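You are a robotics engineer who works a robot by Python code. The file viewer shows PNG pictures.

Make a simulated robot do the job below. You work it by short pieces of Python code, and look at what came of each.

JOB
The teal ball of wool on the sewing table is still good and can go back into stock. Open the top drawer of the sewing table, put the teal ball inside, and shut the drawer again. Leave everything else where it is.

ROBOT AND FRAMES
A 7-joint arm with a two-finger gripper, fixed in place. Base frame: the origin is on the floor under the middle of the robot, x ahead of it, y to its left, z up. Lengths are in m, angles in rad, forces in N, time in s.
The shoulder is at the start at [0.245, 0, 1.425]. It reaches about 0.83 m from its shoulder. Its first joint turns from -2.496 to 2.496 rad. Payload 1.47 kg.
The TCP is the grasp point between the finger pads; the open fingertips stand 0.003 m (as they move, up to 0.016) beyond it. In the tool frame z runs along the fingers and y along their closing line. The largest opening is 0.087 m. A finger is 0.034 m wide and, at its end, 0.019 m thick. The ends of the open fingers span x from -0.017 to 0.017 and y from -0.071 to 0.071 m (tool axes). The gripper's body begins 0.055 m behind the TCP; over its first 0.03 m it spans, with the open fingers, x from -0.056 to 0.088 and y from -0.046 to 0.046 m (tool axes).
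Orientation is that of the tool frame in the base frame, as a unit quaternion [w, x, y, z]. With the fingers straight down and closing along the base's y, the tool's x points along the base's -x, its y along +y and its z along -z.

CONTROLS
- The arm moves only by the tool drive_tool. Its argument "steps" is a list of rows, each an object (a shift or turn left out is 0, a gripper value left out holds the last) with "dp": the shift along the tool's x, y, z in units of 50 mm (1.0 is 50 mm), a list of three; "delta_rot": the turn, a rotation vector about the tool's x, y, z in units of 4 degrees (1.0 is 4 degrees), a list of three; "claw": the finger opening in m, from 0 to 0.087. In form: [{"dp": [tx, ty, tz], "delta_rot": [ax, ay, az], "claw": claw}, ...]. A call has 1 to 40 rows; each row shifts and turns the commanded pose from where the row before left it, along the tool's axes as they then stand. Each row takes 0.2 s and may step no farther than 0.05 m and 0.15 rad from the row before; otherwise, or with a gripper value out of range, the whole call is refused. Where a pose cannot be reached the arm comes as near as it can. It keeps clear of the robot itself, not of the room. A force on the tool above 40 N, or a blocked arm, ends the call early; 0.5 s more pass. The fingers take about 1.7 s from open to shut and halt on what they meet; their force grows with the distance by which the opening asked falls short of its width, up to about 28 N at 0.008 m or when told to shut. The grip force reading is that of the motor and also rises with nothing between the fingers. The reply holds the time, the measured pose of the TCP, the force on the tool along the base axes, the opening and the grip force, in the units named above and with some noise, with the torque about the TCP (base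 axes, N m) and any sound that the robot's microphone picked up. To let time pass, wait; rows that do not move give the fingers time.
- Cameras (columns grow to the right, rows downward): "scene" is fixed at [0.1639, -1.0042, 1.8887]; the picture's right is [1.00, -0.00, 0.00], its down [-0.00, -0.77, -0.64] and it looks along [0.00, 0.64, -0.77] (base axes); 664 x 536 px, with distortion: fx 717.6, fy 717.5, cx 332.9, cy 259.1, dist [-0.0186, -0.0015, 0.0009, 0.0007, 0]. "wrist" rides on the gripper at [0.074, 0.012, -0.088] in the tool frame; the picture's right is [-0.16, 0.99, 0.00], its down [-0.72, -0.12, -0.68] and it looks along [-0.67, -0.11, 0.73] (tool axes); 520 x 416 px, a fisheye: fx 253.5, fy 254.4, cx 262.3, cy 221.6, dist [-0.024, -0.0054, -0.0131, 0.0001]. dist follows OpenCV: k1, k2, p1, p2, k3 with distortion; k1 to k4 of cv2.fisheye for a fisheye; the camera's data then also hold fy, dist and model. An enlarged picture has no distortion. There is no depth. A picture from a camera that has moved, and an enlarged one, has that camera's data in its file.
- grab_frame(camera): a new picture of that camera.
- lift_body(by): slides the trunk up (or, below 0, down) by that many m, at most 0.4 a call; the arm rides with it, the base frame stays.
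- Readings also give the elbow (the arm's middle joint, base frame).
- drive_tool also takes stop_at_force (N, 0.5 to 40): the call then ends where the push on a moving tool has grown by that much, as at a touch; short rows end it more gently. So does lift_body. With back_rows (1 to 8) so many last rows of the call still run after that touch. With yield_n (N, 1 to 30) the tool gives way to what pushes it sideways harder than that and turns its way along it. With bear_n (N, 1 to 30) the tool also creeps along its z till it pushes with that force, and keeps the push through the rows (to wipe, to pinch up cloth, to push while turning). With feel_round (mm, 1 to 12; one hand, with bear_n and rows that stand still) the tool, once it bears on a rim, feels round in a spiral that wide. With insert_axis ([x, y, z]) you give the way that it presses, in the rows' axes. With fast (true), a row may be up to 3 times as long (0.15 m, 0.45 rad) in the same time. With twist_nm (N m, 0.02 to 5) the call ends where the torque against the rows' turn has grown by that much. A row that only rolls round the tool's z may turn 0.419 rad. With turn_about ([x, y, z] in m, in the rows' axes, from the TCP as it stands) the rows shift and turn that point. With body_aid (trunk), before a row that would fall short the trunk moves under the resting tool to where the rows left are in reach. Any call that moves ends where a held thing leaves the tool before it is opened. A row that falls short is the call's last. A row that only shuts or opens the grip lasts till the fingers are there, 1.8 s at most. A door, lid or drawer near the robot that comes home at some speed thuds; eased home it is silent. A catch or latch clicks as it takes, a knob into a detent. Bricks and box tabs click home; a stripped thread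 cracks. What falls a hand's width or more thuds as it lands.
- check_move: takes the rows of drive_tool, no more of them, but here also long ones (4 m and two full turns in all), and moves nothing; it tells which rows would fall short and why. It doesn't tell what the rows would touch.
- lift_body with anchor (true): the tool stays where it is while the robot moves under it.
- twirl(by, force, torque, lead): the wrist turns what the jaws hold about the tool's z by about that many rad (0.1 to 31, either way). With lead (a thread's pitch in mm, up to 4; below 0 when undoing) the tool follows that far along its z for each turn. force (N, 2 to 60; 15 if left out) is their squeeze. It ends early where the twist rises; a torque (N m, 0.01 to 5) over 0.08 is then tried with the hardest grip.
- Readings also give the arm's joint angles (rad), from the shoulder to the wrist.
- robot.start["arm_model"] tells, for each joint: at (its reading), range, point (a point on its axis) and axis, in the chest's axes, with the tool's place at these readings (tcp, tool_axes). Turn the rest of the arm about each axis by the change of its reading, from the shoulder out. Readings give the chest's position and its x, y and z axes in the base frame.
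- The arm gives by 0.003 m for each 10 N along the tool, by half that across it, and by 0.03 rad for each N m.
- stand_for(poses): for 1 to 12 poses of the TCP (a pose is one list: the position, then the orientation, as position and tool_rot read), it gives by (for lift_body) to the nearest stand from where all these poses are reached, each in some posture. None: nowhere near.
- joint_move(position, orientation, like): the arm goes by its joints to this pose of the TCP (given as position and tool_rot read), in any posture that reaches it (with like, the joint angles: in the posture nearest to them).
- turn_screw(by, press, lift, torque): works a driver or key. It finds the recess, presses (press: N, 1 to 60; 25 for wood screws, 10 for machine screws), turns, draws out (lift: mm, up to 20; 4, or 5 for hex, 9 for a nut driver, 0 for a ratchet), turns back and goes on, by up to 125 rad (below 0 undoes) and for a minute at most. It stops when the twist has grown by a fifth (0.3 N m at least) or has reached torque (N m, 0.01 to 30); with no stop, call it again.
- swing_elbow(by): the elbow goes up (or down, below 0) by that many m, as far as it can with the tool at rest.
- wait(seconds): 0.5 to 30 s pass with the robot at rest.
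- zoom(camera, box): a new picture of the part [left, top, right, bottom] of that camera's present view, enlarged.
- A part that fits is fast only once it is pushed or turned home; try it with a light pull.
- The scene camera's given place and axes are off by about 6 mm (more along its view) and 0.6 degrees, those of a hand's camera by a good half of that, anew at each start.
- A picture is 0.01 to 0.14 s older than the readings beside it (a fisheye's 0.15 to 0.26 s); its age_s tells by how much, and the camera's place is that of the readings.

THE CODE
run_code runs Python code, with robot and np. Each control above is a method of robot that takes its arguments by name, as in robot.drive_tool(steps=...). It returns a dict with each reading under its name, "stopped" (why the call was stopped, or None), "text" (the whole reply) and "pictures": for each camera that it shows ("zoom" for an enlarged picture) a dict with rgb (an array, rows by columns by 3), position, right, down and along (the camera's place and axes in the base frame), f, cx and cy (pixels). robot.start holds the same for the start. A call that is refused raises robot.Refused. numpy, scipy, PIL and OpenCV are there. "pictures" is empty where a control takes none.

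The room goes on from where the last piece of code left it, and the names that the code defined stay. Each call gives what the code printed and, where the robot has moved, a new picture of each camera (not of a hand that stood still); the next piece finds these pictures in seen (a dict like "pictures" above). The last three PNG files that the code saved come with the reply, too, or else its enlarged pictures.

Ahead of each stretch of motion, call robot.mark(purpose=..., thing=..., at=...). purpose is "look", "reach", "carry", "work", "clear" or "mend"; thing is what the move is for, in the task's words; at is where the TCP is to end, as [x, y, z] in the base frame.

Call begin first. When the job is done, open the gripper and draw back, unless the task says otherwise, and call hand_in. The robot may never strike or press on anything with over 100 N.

Request:
begin()

```text
The code runs in /workdir/runs/start0.
t: 0.0
position: [0.1648, -0.3585, 0.9665]
tool_rot: [0.0, -0.001, 1.0, 0.0]
contact_force: [0.5, -0.6, -0.3]
moment: [0.01, -0.04, -0.02]
grip_width: 0.0869
finger_force: 0.1
joint angles: [1.407, 0.157, 0.511, 0.401, 1.038, -0.686, -1.377]
elbow: [0.1358, -0.2019, 1.1495]
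trunk travel left (down, up): [-0.715, 0.525]
chest position: [0.0002, -0.0002, 1.3396]
chest axes: [[1.0, 0.0004, 0.0], [-0.0004, 1.0, 0.0], [0.0, 0.0, 1.0]]
at 0 s; pictures: scene, wrist
```

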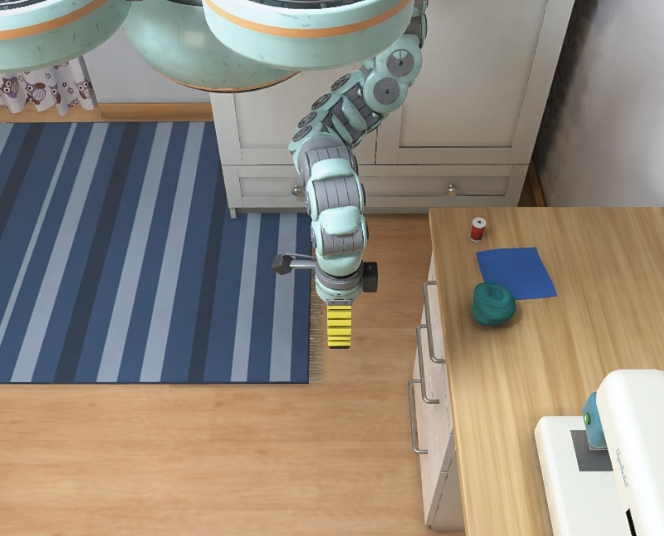

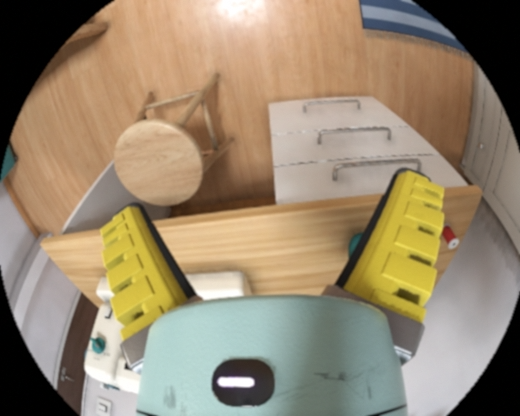

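```python
from PIL import Image
import cv2
s=robot.start
for k,v in s.items():
    if k!='pictures': print(k, v)
for c,p in s['pictures'].items():
    print(c,{k:v for k,v in p.items() if k!='rgb'})
def save(p,name,sc=1):
    im=Image.fromarray(p['rgb'] if isinstance(p,dict) else p)
    if sc!=1: im=im.resize((int(im.width*sc),int(im.height*sc)),Image.LANCZOS)
    im.save(name)
z1=robot.zoom(camera='scene',box=[390,190,590,390])['pictures']['zoom']
z2=robot.zoom(camera='wrist',box=[260,80,480,280])['pictures']['zoom']
print({k:v for k,v in z1.items() if k!='rgb'}, z1['rgb'].shape)
print({k:v for k,v in z2.items() if k!='rgb'}, z2['rgb'].shape)
save(z1,'z1.png');save(z2,'z2.png');save(s['pictures']['scene'],'s0.png',2)
```

```text
stopped None
text t: 0.0
position: [0.1648, -0.3585, 0.9665]
tool_rot: [0.0, -0.001, 1.0, 0.0]
contact_force: [0.5, -0.6, -0.3]
moment: [0.01, -0.04, -0.02]
grip_width: 0.0869
finger_force: 0.1
joint angles: [1.407, 0.157, 0.511, 0.401, 1.038, -0.686, -1.377]
elbow: [0.1358, -0.2019, 1.1495]
trunk travel left (down, up): [-0.715, 0.525]
chest position: [0.0002, -0.0002, 1.3396]
chest axes: [[1.0, 0.0004, 0.0], [-0.0004, 1.0, 0.0], [0.0, 0.0, 1.0]]
t 0.0
position [0.1648, -0.3585, 0.9665]
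tool_rot [0.0, -0.001, 1.0, 0.0]
contact_force [0.5, -0.6, -0.3]
moment [0.01, -0.04, -0.02]
grip_width 0.0869
finger_force 0.1
joint angles [1.407, 0.157, 0.511, 0.401, 1.038, -0.686, -1.377]
elbow [0.1358, -0.2019, 1.1495]
trunk travel left (down, up) [-0.715, 0.525]
chest position [0.0002, -0.0002, 1.3396]
chest axes [[1.0, 0.0004, 0.0], [-0.0004, 1.0, 0.0], [0.0, 0.0, 1.0]]
arm_model {'at': [1.40726, 0.15673, 0.51208, 0.4009, 1.0383, -0.68591, -1.37654], 'range': [[-2.46091, 2.46091], [-0.41888, 0.64577], [-0.62832, 0.62832], [-0.29671, 0.64577], [-2.86234, 2.86234], [-0.68068, 0.68068], [-3.00197, 3.00197]], 'point': [[0.245, 0.0, 0.085], [0.2486, -0.0215, -0.0911], [0.2323, -0.0646, -0.1694], [0.1338, -0.2009, -0.1908], [0.1418, -0.2416, -0.1688], [0.1648, -0.3577, -0.1918], [0.1648, -0.3578, -0.2518]], 'axis': [[0.0, 0.0, -1.0], [-2.96, -0.4885, 0.0], [-0.2903, 1.759, -0.9065], [-2.304, 1.1894, 3.0458], [0.1713, -0.8669, 0.4681], [-2.9432, -0.5812, 0.0006], [-0.0001, -0.0003, -1.0]], 'slides': [False, False, False, False, False, False, False], 'tcp': [0.1647, -0.3578, -0.3742], 'tool_axes': [[-1.0, -0.0008, 0.0001], [-0.0008, 1.0, -0.0003], [-0.0001, -0.0003, -1.0]]}
scene {'position': array([ 0.1639, -1.0042,  1.8887]), 'right': array([ 1.e+00, -5.e-04,  0.e+00]), 'down': array([-4.000e-04, -7.719e-01, -6.357e-01]), 'along': array([ 3.000e-04,  6.357e-01, -7.719e-01]), 'f': 717.6, 'cx': 332.9, 'cy': 259.1, 'fy': 717.5, 'dist': array([-0.0186, -0.0015,  0.0009,  0.0007,  0.    ]), 'model': 'radial', 'age_s': 0.032}
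wrist {'position': array([ 0.09  , -0.3452,  1.0542]), 'right': array([1.544e-01, 9.880e-01, 7.000e-04]), 'down': array([ 0.724 , -0.1137,  0.6803]), 'along': array([ 0.6723, -0.1046, -0.7329]), 'f': 253.5, 'cx': 262.3, 'cy': 221.6, 'fy': 254.4, 'dist': array([-0.024 , -0.0054, -0.0131,  0.0001]), 'model': 'fisheye', 'age_s': 0.234}
{'position': array([ 0.1639, -1.0042,  1.8887]), 'right': array([ 1.e+00, -5.e-04,  0.e+00]), 'down': array([-4.000e-04, -7.719e-01, -6.357e-01]), 'along': array([ 3.000e-04,  6.357e-01, -7.719e-01]), 'f': 1919.9, 'cx': -89.0, 'cy': 185.5, 'age_s': 0.032} (536, 664, 3)
{'position': array([ 0.09  , -0.3452,  1.0542]), 'right': array([1.544e-01, 9.880e-01, 7.000e-04]), 'down': array([ 0.724 , -0.1137,  0.6803]), 'along': array([ 0.6723, -0.1046, -0.7329]), 'f': 324.9, 'cx': 3.2, 'cy': 372.3, 'age_s': 0.234} (520, 520, 3)
at 0 s; pictures: z1.png, z2.png, s0.png
```

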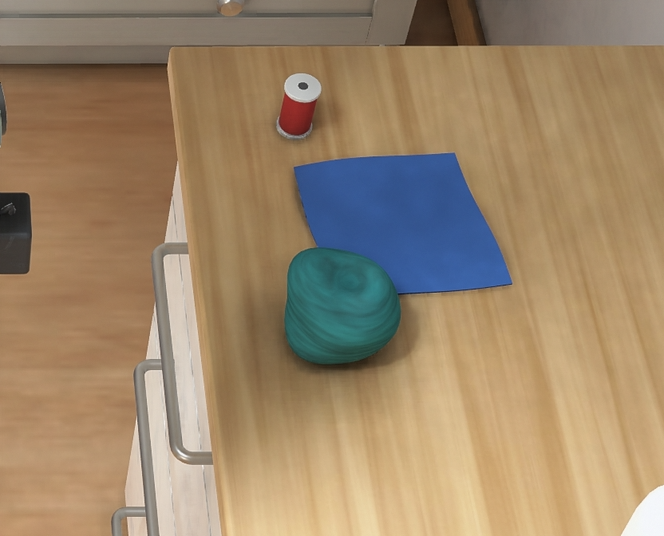

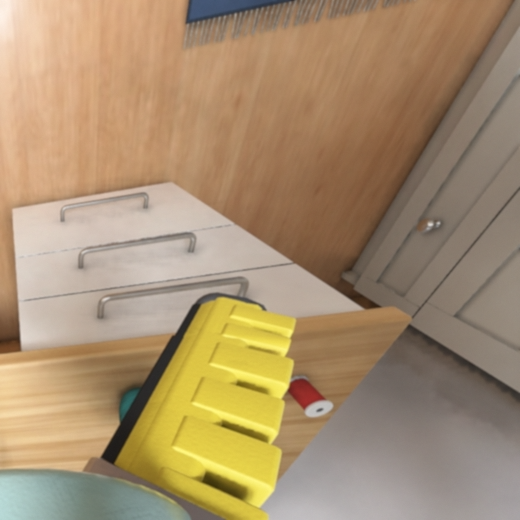

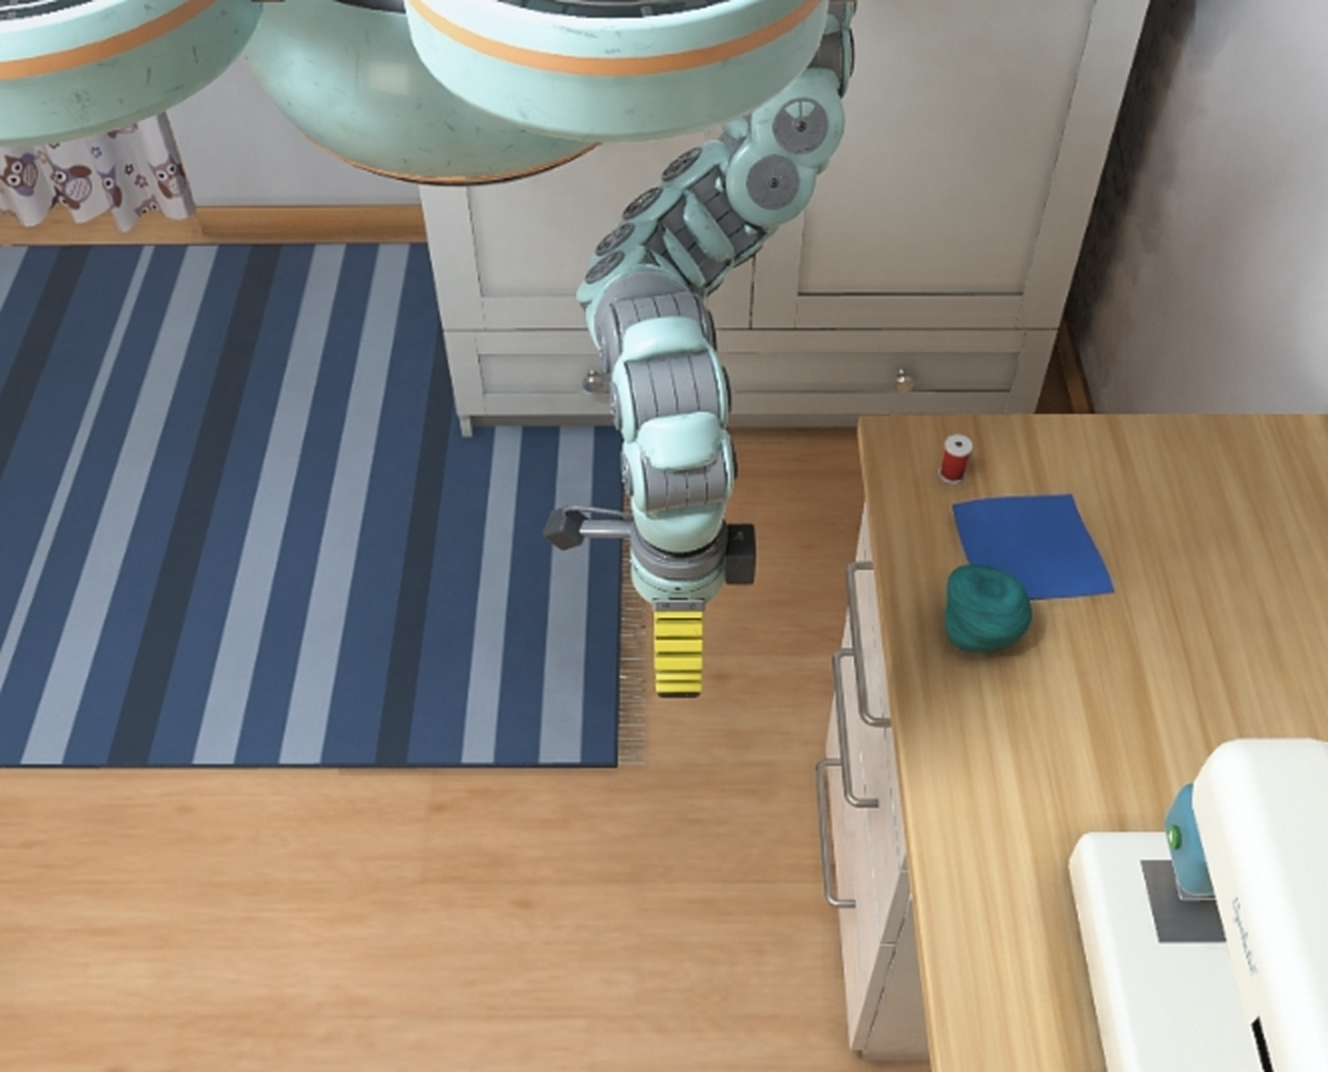

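```python
zA=robot.zoom(camera='scene',box=[400,270,500,370])['pictures']['zoom']
zB=robot.zoom(camera='wrist',box=[320,130,440,210])['pictures']['zoom']
zC=robot.zoom(camera='wrist',box=[410,165,500,255])['pictures']['zoom']
for z in (zA,zB,zC): print({k:v for k,v in z.items() if k!='rgb'}, z['rgb'].shape)
save(zA,'z1.png',1.5);save(zB,'z2.png',2);save(zC,'z3.png',2)
```

```text
{'position': array([ 0.1639, -1.0042,  1.8887]), 'right': array([ 1.e+00, -5.e-04,  0.e+00]), 'down': array([-4.000e-04, -7.719e-01, -6.357e-01]), 'along': array([ 3.000e-04,  6.357e-01, -7.719e-01]), 'f': 3846.3, 'cx': -296.0, 'cy': -58.5, 'age_s': 0.032} (536, 664, 3)
{'position': array([ 0.09  , -0.3452,  1.0542]), 'right': array([1.544e-01, 9.880e-01, 7.000e-04]), 'down': array([ 0.724 , -0.1137,  0.6803]), 'along': array([ 0.6723, -0.1046, -0.7329]), 'f': 749.6, 'cx': -174.3, 'cy': 455.5, 'age_s': 0.234} (520, 520, 3)
{'position': array([ 0.09  , -0.3452,  1.0542]), 'right': array([1.544e-01, 9.880e-01, 7.000e-04]), 'down': array([ 0.724 , -0.1137,  0.6803]), 'along': array([ 0.6723, -0.1046, -0.7329]), 'f': 595.3, 'cx': -397.7, 'cy': 306.1, 'age_s': 0.234} (520, 520, 3)
at 0 s; pictures: z1.png, z2.png, z3.png
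```

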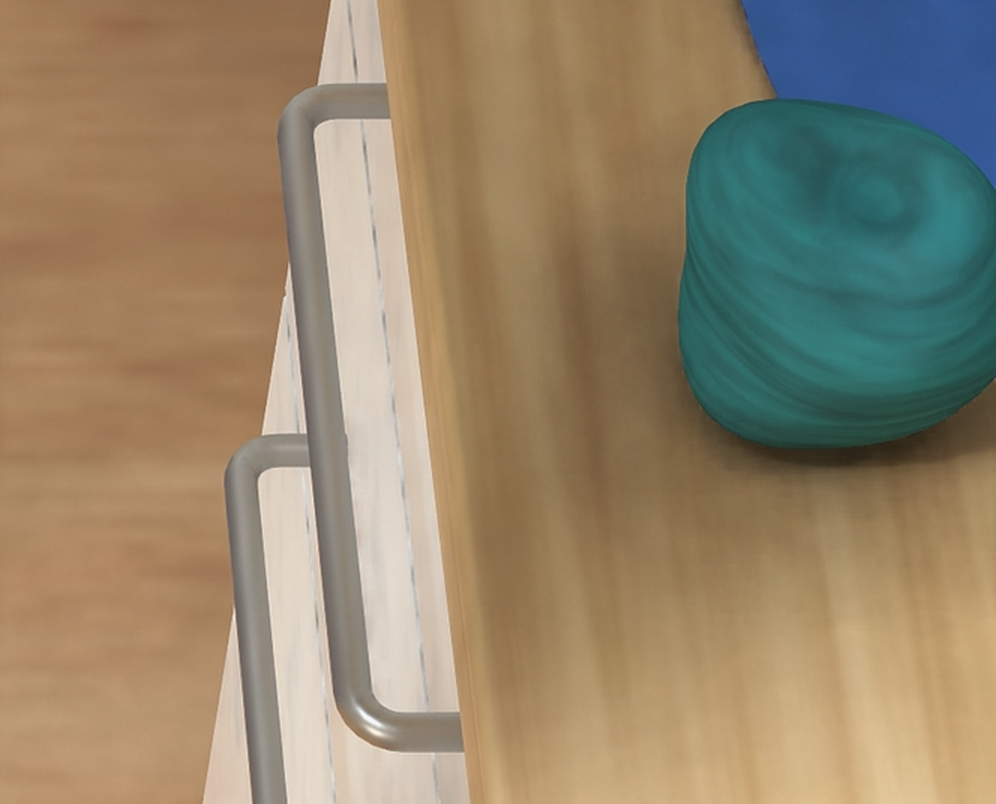

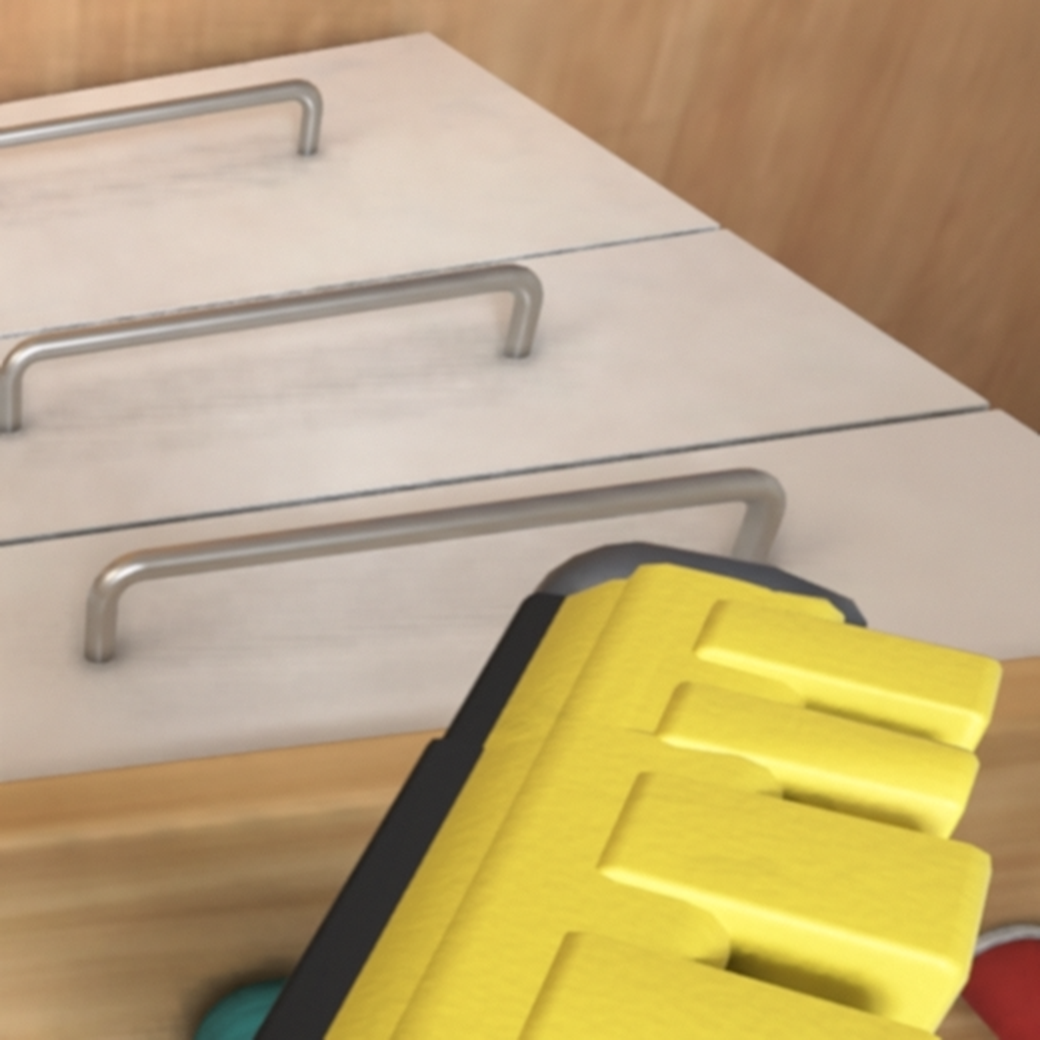

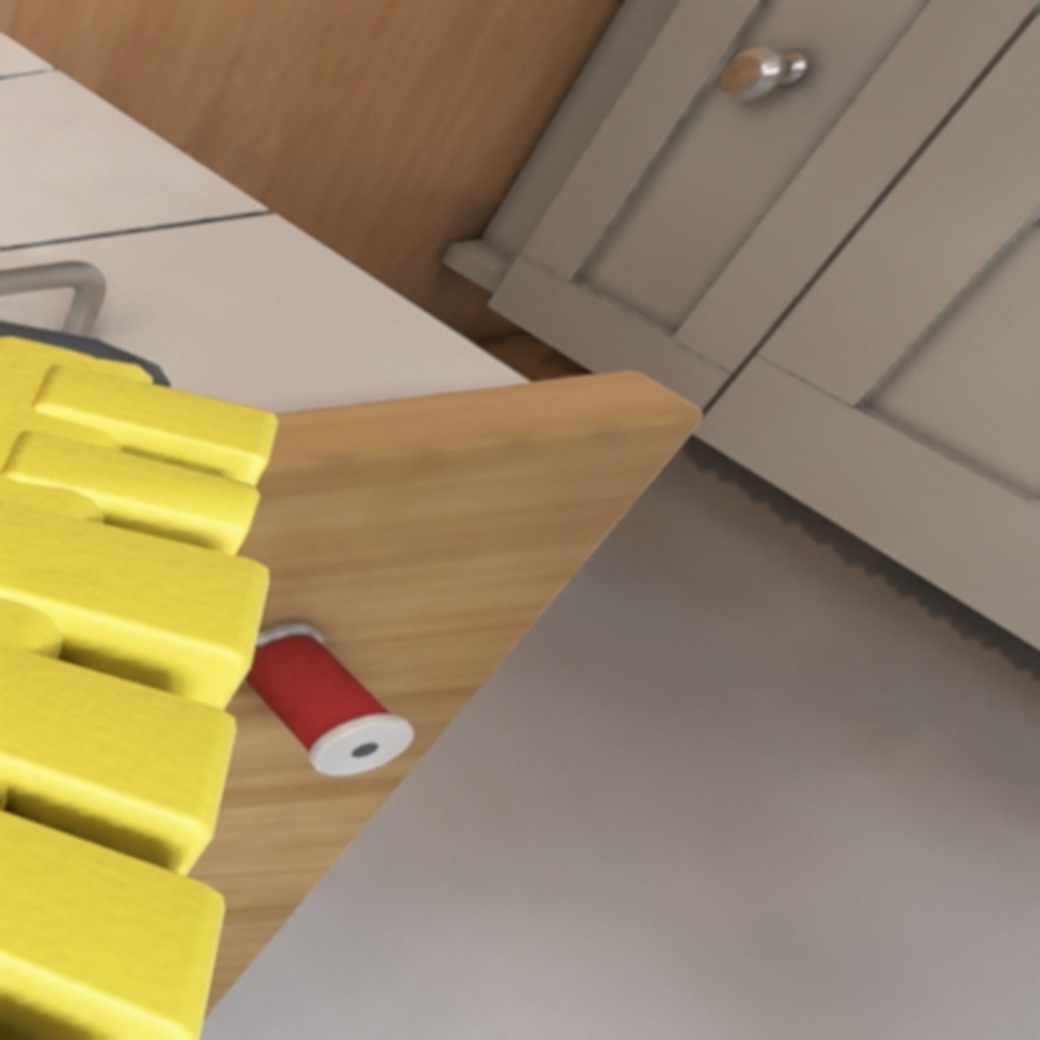

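```python
from scipy.spatial.transform import Rotation as Rot
np.set_printoptions(precision=4,suppress=True)
def ray(p,u,v):
    f=p['f'];fy=p.get('fy',f)
    K=np.array([[f,0,p['cx']],[0,fy,p['cy']],[0,0,1.]])
    m=p.get('model')
    pt=np.array([[[u,v]]],float)
    if m=='fisheye': x,y=cv2.fisheye.undistortPoints(pt,K,np.array(p['dist']))[0,0]
    elif m=='radial': x,y=cv2.undistortPoints(pt,K,np.array(p['dist']))[0,0]
    else: x,y=(u-p['cx'])/f,(v-p['cy'])/fy
    d=x*np.array(p['right'])+y*np.array(p['down'])+np.array(p['along'])
    return np.array(p['position']),d/np.linalg.norm(d)
def proj(p,X):
    X=np.atleast_2d(X)-p['position']
    C=np.stack([X@p['right'],X@p['down'],X@p['along']],1)
    f=p['f'];fy=p.get('fy',f)
    K=np.array([[f,0,p['cx']],[0,fy,p['cy']],[0,0,1.]])
    m=p.get('model')
    if m=='fisheye': return cv2.fisheye.projectPoints(C[None],np.zeros(3),np.zeros(3),K,np.array(p['dist']))[0][0]
    return cv2.projectPoints(C,np.zeros(3),np.zeros(3),K,np.array(p['dist']) if m=='radial' else np.zeros(5))[0][:,0]
def tri(*rs):
    A=np.zeros((3,3));b=np.zeros(3)
    for o,d in rs:
        M=np.eye(3)-np.outer(d,d);A+=M;b+=M@o
    X=np.linalg.solve(A,b)
    return X,[round(float(np.linalg.norm(np.cross(X-o,d))),4) for o,d in rs]
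def onp(r,ax,val):
    o,d=r;return o+d*(val-o[ax])/d[ax]
S0=s['pictures']['scene'];W0=s['pictures']['wrist']
print('h1 far',tri(ray(zA,303/1.5,110/1.5),ray(zB,762/2,490/2)))
print('h1 near',tri(ray(zA,366/1.5,722/1.5),ray(zB,113/2,577/2)))
print('h2 far',tri(ray(zA,248/1.5,459/1.5),ray(zB,523/2,282/2)))
print('corner',tri(ray(z1,173,47),ray(zC,702/2,414/2)))
print('spool',tri(ray(z1,303,86),ray(zC,365/2,750/2)))
print('h2 near',tri(ray(S0,851/2,800/2),ray(zB,18/2,357/2)))
print('h3 far',tri(ray(S0,822/2,765/2),ray(zB,308/2,93/2)))
print('knob',tri(ray(S0,904/2,381/2),ray(zC,745/2,75/2)))
```

```text
h1 far (array([ 0.3728, -0.0241,  0.6081]), [0.0022, 0.0022])
h1 near (array([ 0.3687, -0.2309,  0.6188]), [0.0043, 0.0043])
h2 far (array([ 0.372 , -0.0256,  0.434 ]), [0.0043, 0.0043])
corner (array([0.3835, 0.1085, 0.7215]), [0.0011, 0.0011])
spool (array([0.4708, 0.0098, 0.7797]), [0.0, 0.0])
h2 near (array([ 0.3674, -0.2313,  0.4482]), [0.0056, 0.0056])
h3 far (array([ 0.3724, -0.0269,  0.1668]), [0.0063, 0.0063])
knob (array([0.5769, 0.7518, 0.1262]), [0.002, 0.002])
at 0 s; pictures: none, as the robot has not moved
```

```python
zD=robot.zoom(camera='scene',box=[455,265,535,345])['pictures']['zoom']
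zE=robot.zoom(camera='scene',box=[265,240,395,390])['pictures']['zoom']
zF=robot.zoom(camera='wrist',box=[255,0,420,215])['pictures']['zoom']
for z in (zD,zE,zF): print({k:v for k,v in z.items() if k in('f','cx','cy')}, z['rgb'].shape)
save(zD,'z1.png',1.5);save(zE,'z2.png',2);save(zF,'z3.png',2)
```

```text
{'f': 4804.8, 'cx': -754.0, 'cy': -39.0} (536, 664, 3)
{'f': 2563.4, 'cx': 342.3, 'cy': 68.2} (536, 664, 3)
{'f': 237.9, 'cx': 9.7, 'cy': 509.9} (520, 520, 3)
at 0 s; pictures: z1.png, z2.png, z3.png
```

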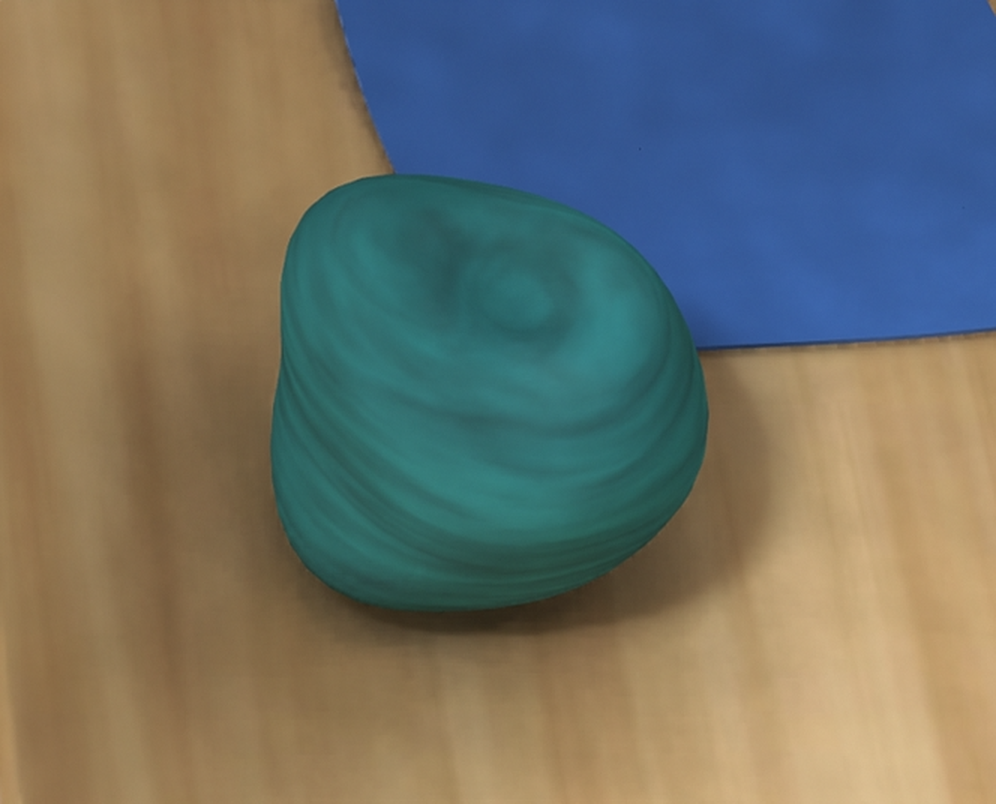

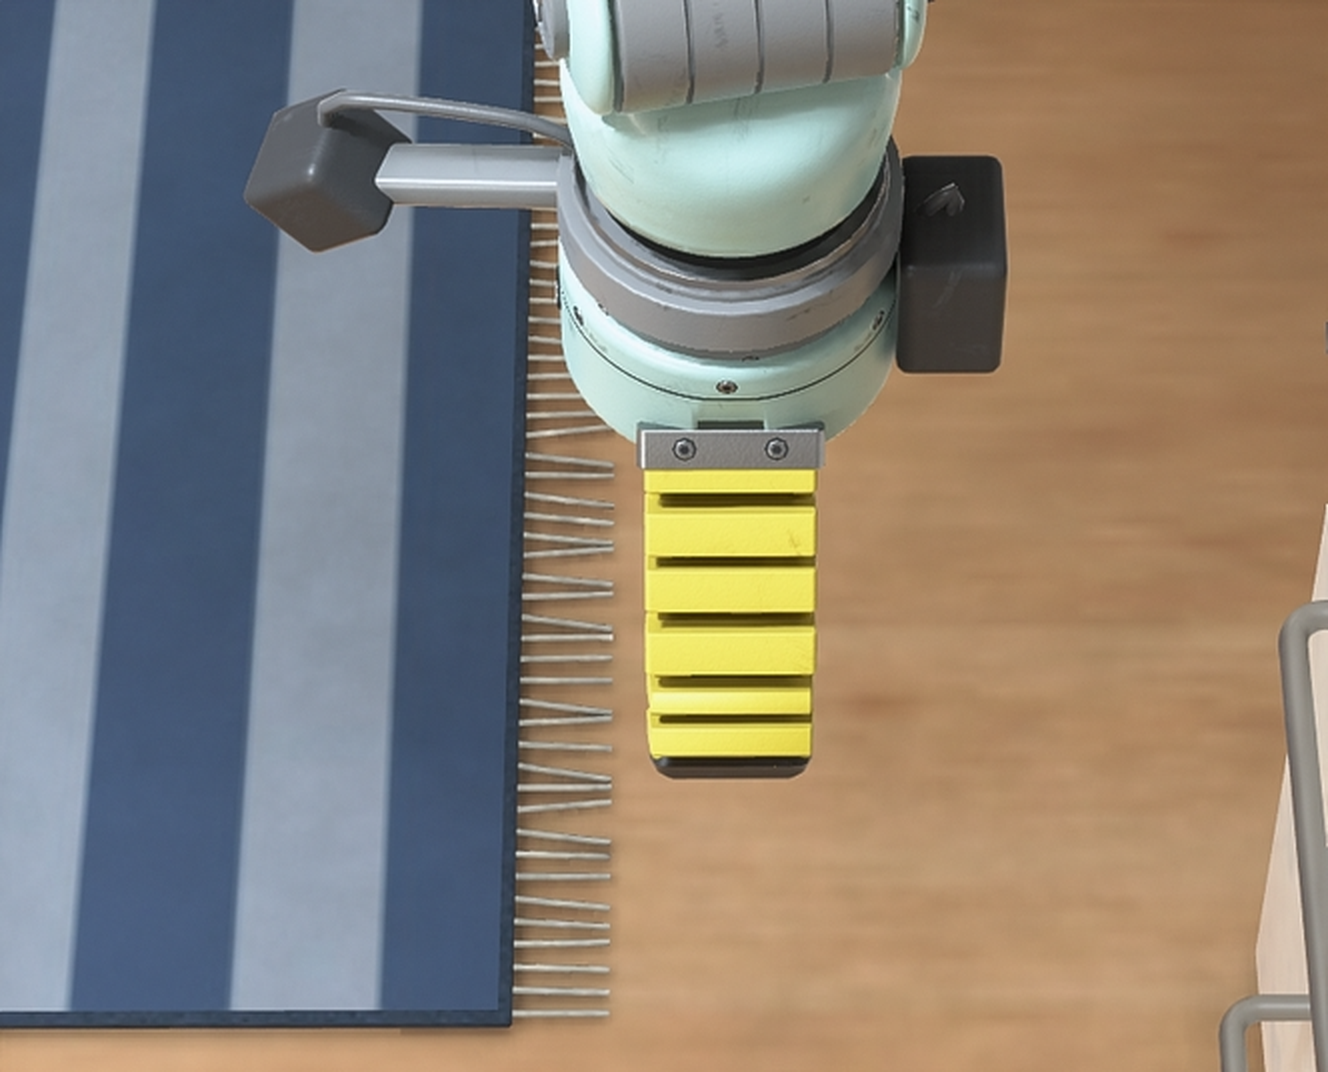

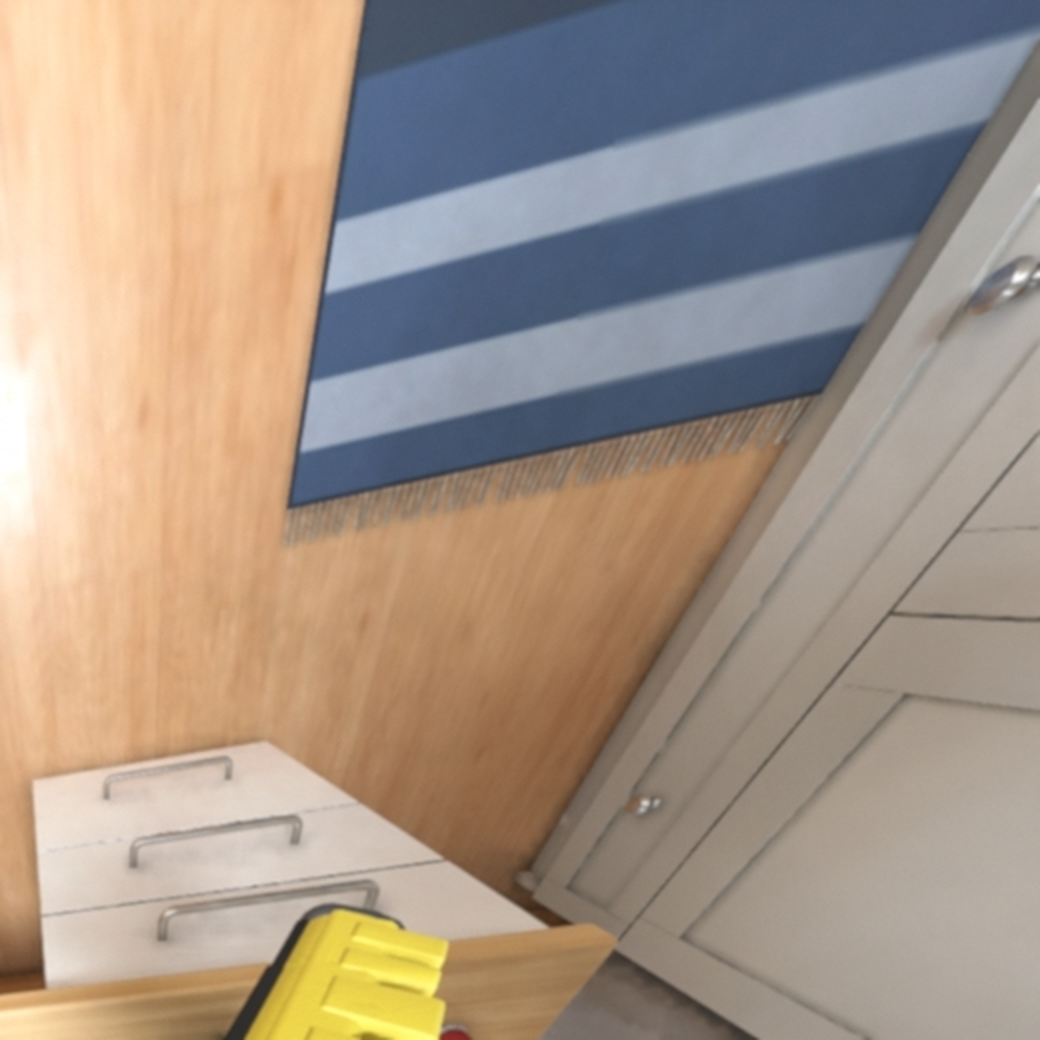

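```python
from scipy.optimize import least_squares
def adj(p,d):
    q=dict(p);B=np.stack([p['right'],p['down'],p['along']],1)
    B2=B@Rot.from_rotvec(d[3:6]).as_matrix()
    q['position']=np.array(p['position'])+B@d[:3]
    q['right'],q['down'],q['along']=B2.T
    return q
obs=[('h1f','s',zA,303/1.5,110/1.5),('h1f','w',zB,762/2,490/2),('h1n','s',zA,366/1.5,722/1.5),('h1n','w',zB,113/2,577/2),
('h2f','s',zA,248/1.5,459/1.5),('h2f','w',zB,523/2,282/2),('cor','s',z1,173,47),('cor','w',zC,351,207),('spool','s',z1,303,86),('spool','w',zC,182.5,375),
('h2n','s',S0,851/2,800/2),('h2n','w',zB,9,357/2),('h3f','s',S0,822/2,765/2),('h3f','w',zB,154,46.5),('knob','s',S0,452,190.5),('knob','w',zC,372.5,37.5),
('rug','s',zE,511/2,1024/2),('rug','w',zF,289/2,508/2),('rug2','s',zE,231/2,1010/2),('rug2','w',zF,312/2,381/2),('h3n','s',S0,833/2,902/2),('h3n','w',zF,108/2,778/2),
('tip','s',zE,731/2,777/2)]
def BA(obs,extra):
    names=sorted({o[0] for o in obs})
    X0=[]
    for n in names:
        rs=[ray(o[2],o[3],o[4]) for o in obs if o[0]==n]
        X0.append(tri(*rs)[0] if len(rs)>1 else rs[0][0]+rs[0][1]*(1.2 if [o for o in obs if o[0]==n][0][1]=='s' else .3))
    def f(x):
        ds,dw=x[:6],x[6:12];P=dict(zip(names,x[12:].reshape(-1,3)))
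        r=list(ds/np.array([.004,.004,.007,.007,.007,.007]))+list(dw/np.array([.0025,.0025,.003,.004,.004,.004]))
        for n,c,p,u,v in obs:
            o,d=ray(adj(p,ds if c=='s' else dw),u,v)
            e=P[n]-o;e/=np.linalg.norm(e)
            r+=list((e-d)/(0.0008 if c=='s' else 0.002))
        return np.array(r+list(extra(P)))
    so=least_squares(f,np.r_[np.zeros(12),np.ravel(X0)],x_scale=0.01)
    return so.x[:6],so.x[6:12],dict(zip(names,so.x[12:].reshape(-1,3))),so.cost
def ex(P):
    return [(P['h1f'][2]-P['h1n'][2])/.001,(P['h2f'][2]-P['h2n'][2])/.001,(P['h3f'][2]-P['h3n'][2])/.001,
      *((P['h1f'][:2]-P['h2f'][:2])/.001),*((P['h1f'][:2]-P['h3f'][:2])/.001),*((P['h1n'][:2]-P['h2n'][:2])/.001),*((P['h1n'][:2]-P['h3n'][:2])/.001),
      (P['rug'][2]-.006)/.004,(P['rug2'][2]-.006)/.004,*((P['tip']-[.1648,-.3585-.056,.9645])/[.001,.007,.003])]
ds,dw,P,c=BA(obs,ex)
print(ds,dw,c)
for k,v in P.items():print(k,v)
zt=P['cor'][2]
print('edge',onp(ray(adj(z1,ds),220,535),2,zt),onp(ray(adj(S0,ds),466,535),2,zt))
print('handle foot',onp(ray(adj(zB,dw),50,328),2,P['h1n'][2]))
xf=onp(ray(adj(zB,dw),50,328),2,P['h1n'][2])[0]
print('gap',onp(ray(adj(zB,dw),990/2,406/2),0,xf),onp(ray(adj(zF,dw),42/2,915/2),0,xf))
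print('under corner',onp(ray(adj(zC,dw),635/2,372/2),0,P['cor'][0]))
print('ball',onp(ray(adj(zD,ds),480/1.5,392/1.5),2,zt+.033))
```

```text
[-0.0026 -0.0018  0.0014 -0.0018 -0.0052  0.0065] [-0.0001  0.0006  0.0005 -0.0005  0.0017 -0.0013] 4.112217114552408
cor [0.37   0.0892 0.7371]
h1f [ 0.3575 -0.0428  0.6321]
h1n [ 0.3571 -0.2369  0.6321]
h2f [ 0.3573 -0.0429  0.4621]
h2n [ 0.3569 -0.2368  0.4622]
h3f [ 0.3577 -0.0426  0.1984]
h3n [ 0.3571 -0.2367  0.1983]
knob [0.5501 0.696  0.1755]
rug [0.0763 0.0672 0.0054]
rug2 [-0.0405  0.0728  0.0063]
spool [ 0.457  -0.0029  0.7899]
tip [ 0.1649 -0.4185  0.964 ]
edge [ 0.3617 -0.3635  0.7371] [ 0.3628 -0.6221  0.7371]
handle foot [ 0.387  -0.2399  0.6321]
gap [0.387  0.0833 0.5503] [ 0.387  -0.3632  0.552 ]
under corner [0.37   0.0903 0.7124]
ball [ 0.461  -0.1978  0.7701]
at 0 s; pictures: none, as the robot has not moved
```

```python
def q_of(R):
    x,y,z,w=Rot.from_matrix(R).as_quat();return [float(w),float(x),float(y),float(z)]
def R_of(q): return Rot.from_quat([q[1],q[2],q[3],q[0]]).as_matrix()
def Rh(a,sg,yaw=0):
    a=np.radians(a);z=np.array([np.cos(a),0,-np.sin(a)]);x=np.array([0,sg,0.]);y=np.cross(z,x)
    return Rot.from_euler('z',yaw,degrees=True).as_matrix()@np.stack([x,y,z],1)
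def pose(p,R): return [float(v) for v in p]+q_of(R)
for a in (0,15,30,45,55):
  for sg in (1,-1):
    r=robot.stand_for(poses=[pose([x,-.14,.632],Rh(a,sg)) for x in (.36,.28,.2,.14)])
    print(a,sg,r['text'])
Rd=R_of([0,0,1,0])
print(robot.stand_for(poses=[pose([.46,-.2,.765],Rd),pose([.46,-.2,.85],Rd),pose([.28,-.2,.85],Rd),pose([.28,-.2,.6],Rd)])['text'])
```

```text
0 1 by: None
0 -1 by: None
15 1 by: None
15 -1 by: None
30 1 by: -0.2
30 -1 by: -0.2
45 1 by: -0.3
45 -1 by: -0.3
55 1 by: -0.2
55 -1 by: -0.2
by: None
at 0 s; pictures: scene, wrist
```

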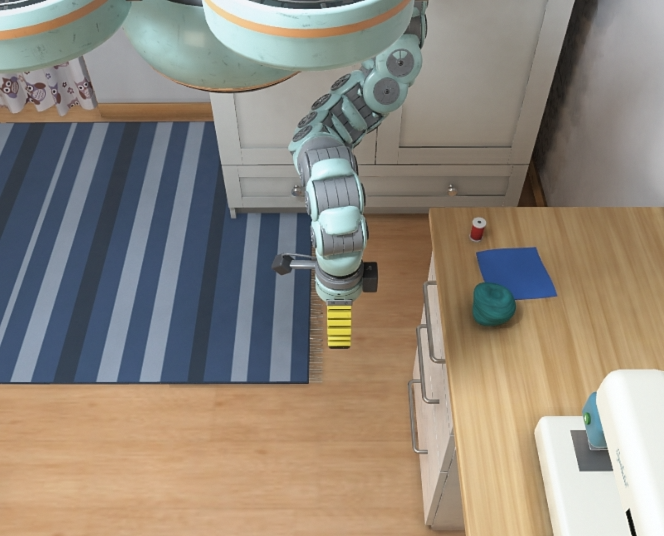

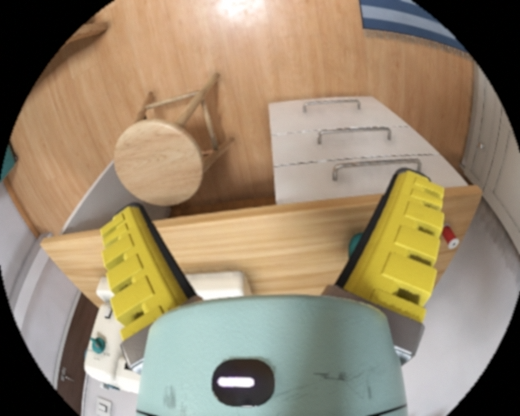

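```python
am=s['arm_model'];q0=np.array(am['at']);rng_=np.array(am['range']);PT=np.array(am['point']);AX=np.array(am['axis'])
T0=np.array(am['tcp']);R0=np.array(am['tool_axes']).T
G=np.linalg.norm(AX,axis=1)
def rv(v): return cv2.Rodrigues(np.asarray(v,float))[0]
def fk(q,full=False):
    R=np.eye(3);t=np.zeros(3);ps=[];axs=[]
    for i in range(7):
        ps.append(R@PT[i]+t);axs.append(R@AX[i])
        Ri=rv(AX[i]*(q[i]-q0[i]));t=t+R@(PT[i]-Ri@PT[i]);R=R@Ri
    p=R@T0+t
    if full: return p,R@R0,np.array(ps),np.array(axs)
    return p,R@R0
mid=rng_.mean(1);half=(rng_[:,1]-rng_[:,0])/2
def ik(p,R,cz,q,it=80,center=0.0):
    q=np.array(q,float);pt=np.array(p)-[0,0,cz]
    for k in range(it):
        pc,Rc,ps,axs=fk(q,True)
        e=np.r_[pt-pc,0.2*Rot.from_matrix(R@Rc.T).as_rotvec()]
        if np.linalg.norm(e)<2e-4 and (center==0 or k>it//2): break
        J=np.r_[np.cross(axs,pc-ps).T,0.2*axs.T]/G
        for _ in range(3):
            Ji=J.T@np.linalg.inv(J@J.T+2e-4*np.eye(6))
            dq=Ji@e
            if center and k<it//2:
                g=-center*((q-mid)/half)**5/(half*G); dq=dq+(np.eye(7)-Ji@J)@g
            bl=((q<=rng_[:,0])&(dq<0))|((q>=rng_[:,1])&(dq>0))
            if not bl.any():break
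            J[:,bl]=0
        m=np.abs(dq).max()
        if m>.3:dq*=.3/m
        q=np.clip(q+dq/G,rng_[:,0],rng_[:,1])
    return q,float(np.linalg.norm(e))
def marg(q): return float((np.minimum(q-rng_[:,0],rng_[:,1]-q)*G).min())
print(G); print(fk(np.zeros(7),True))
rg=np.random.default_rng(0)
def sols(p,R,cz,n=25):
    out=[]
    for i in range(n):
        q,e=ik(p,R,cz,q0 if i==0 else mid+half*rg.uniform(-.9,.9,7),center=.3)
        if e<1e-3 and all(np.abs((q-o)*G).max()>.6 for o in out): out.append(q)
    return sorted(out,key=lambda q:np.linalg.norm((q-q0)*G))
import time;t=time.time()
for sg in (1,-1):
  for x in (.36,.15):
    print(sg,x)
    for q in sols([x,-.14,.632],Rh(40,sg),1.34-.27)[:6]: print('  ',q,round(marg(q),2))
print(time.time()-t)
```

```text
[1. 3. 2. 4. 1. 3. 1.]
(array([ 0.287 , -0.0228, -0.6419]), array([[-1.    , -0.    ,  0.0001],
       [-0.    ,  1.    ,  0.0001],
       [-0.0001,  0.0001, -1.    ]]), array([[ 0.245 ,  0.    ,  0.085 ],
       [ 0.2668,  0.0001, -0.0911],
       [ 0.2669, -0.023 , -0.179 ],
       [ 0.3628, -0.0229, -0.3188],
       [ 0.3628, -0.023 , -0.3657],
       [ 0.287 , -0.0229, -0.4595],
       [ 0.2871, -0.0229, -0.5195]]), array([[ 0.    ,  0.    , -1.    ],
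       [ 0.0001, -3.    ,  0.    ],
       [-2.    , -0.0001, -0.0004],
       [ 0.0001, -4.    , -0.0004],
       [ 0.    ,  0.0001, -1.    ],
       [-0.0001, -3.    , -0.0003],
       [ 0.0001,  0.0001, -1.    ]]))
1 0.36
   [ 1.7005 -0.122   0.4485  0.5852  1.6178 -0.4443  0.4153] 0.24
   [ 0.8302 -0.2748  0.2262  0.5041 -1.8927  0.1991 -2.8293] 0.17
   [ 1.5888  0.2272 -0.1781 -0.2817 -0.8526  0.2709  0.9115] 0.06
   [ 0.4764  0.1069  0.2046 -0.2453 -0.7084  0.5321  1.4793] 0.21
   [-2.0557 -0.1328 -0.4648 -0.2773 -1.44   -0.5155  0.1541] 0.08
   [-2.3064 -0.104  -0.1728 -0.2406  1.244   0.332  -3.002 ] 0.0
1 0.15
   [ 2.1932 -0.0129  0.5318  0.3663  1.7703 -0.6765 -0.5761] 0.01
   [ 2.0406  0.2561  0.3517 -0.0955  0.726  -0.5216 -1.6429] 0.42
   [ 1.4942  0.0988  0.3322 -0.138  -1.6697  0.493   1.3019] 0.56
   [ 1.7171 -0.1371  0.4349  0.3395 -1.3691  0.4852  2.5225] 0.39
-1 0.36
   [ 1.6898 -0.122   0.4588  0.5844  1.6302 -0.4371 -2.7227] 0.25
   [ 0.7067 -0.3169  0.3365  0.5115 -1.7183  0.1121  0.3683] 0.31
   [ 1.6577  0.2282 -0.2064 -0.2801 -0.8511  0.2521 -2.2451] 0.07
   [ 2.0634 -0.2361 -0.5251  0.3972  2.8424  0.4814 -0.8333] 0.02
   [ 0.4474  0.1015  0.2105 -0.2432 -0.6922  0.5369 -1.6379] 0.21
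   [ 1.0991 -0.2109  0.019   0.4886 -2.2074  0.3468  0.1187] 0.62
-1 0.15
   [ 1.7036 -0.1428  0.4459  0.3406 -1.3377  0.4801 -0.6191] 0.36
   [ 0.5274 -0.2366  0.3866  0.015  -0.3259  0.5817 -1.1625] 0.3
   [ 1.5372  0.1161  0.3194 -0.1504 -1.7136  0.4767 -1.8671] 0.59
   [-1.0868 -0.3603 -0.2186  0.079   0.6563  0.5419 -1.2064] 0.18
   [ 2.4547  0.2839 -0.0891 -0.274  -2.1882  0.2107 -1.7307] 0.01
1.4993181228637695
at 0 s; pictures: none, as the robot has not moved
```

```python
zG=robot.zoom(camera='wrist',box=[300,150,470,370])['pictures']['zoom']
zH=robot.zoom(camera='wrist',box=[80,180,240,380])['pictures']['zoom']
save(zG,'z1.png',2);save(zH,'z2.png',2);save(W0,'z3.png',2.5)
pc0=np.array(s['position']);Rc0=R_of(s['tool_rot'])
def tool_ray(r,p=pc0,R=Rc0): return R.T@(r[0]-p),R.T@r[1]
for uv in [(397,173),(385,195),(335,286),(143,208),(155,229),(196,295),(445,187),(424,322)]:
    print(uv,onp(tool_ray(ray(W0,*uv)),0,.015),onp(tool_ray(ray(W0,*uv)),0,-.015))
```

```text
(397, 173) [ 0.015   0.0639 -0.0014] [-0.015   0.0892  0.0419]
(385, 195) [ 0.015   0.0519 -0.0156] [-0.015   0.0712  0.0206]
(335, 286) [ 0.015   0.0241 -0.0516] [-0.015   0.0294 -0.0335]
(143, 208) [ 0.015  -0.0524 -0.0037] [-0.015  -0.0855  0.0385]
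(155, 229) [ 0.015  -0.0399 -0.0195] [-0.015  -0.0667  0.0148]
(196, 295) [ 0.015  -0.0157 -0.0507] [-0.015  -0.0303 -0.0322]
(445, 187) [ 0.015   0.0837 -0.0142] [-0.015   0.119   0.0227]
(424, 322) [ 0.015   0.0464 -0.0677] [-0.015   0.0629 -0.0577]
at 0 s; pictures: z1.png, z2.png, z3.png
```

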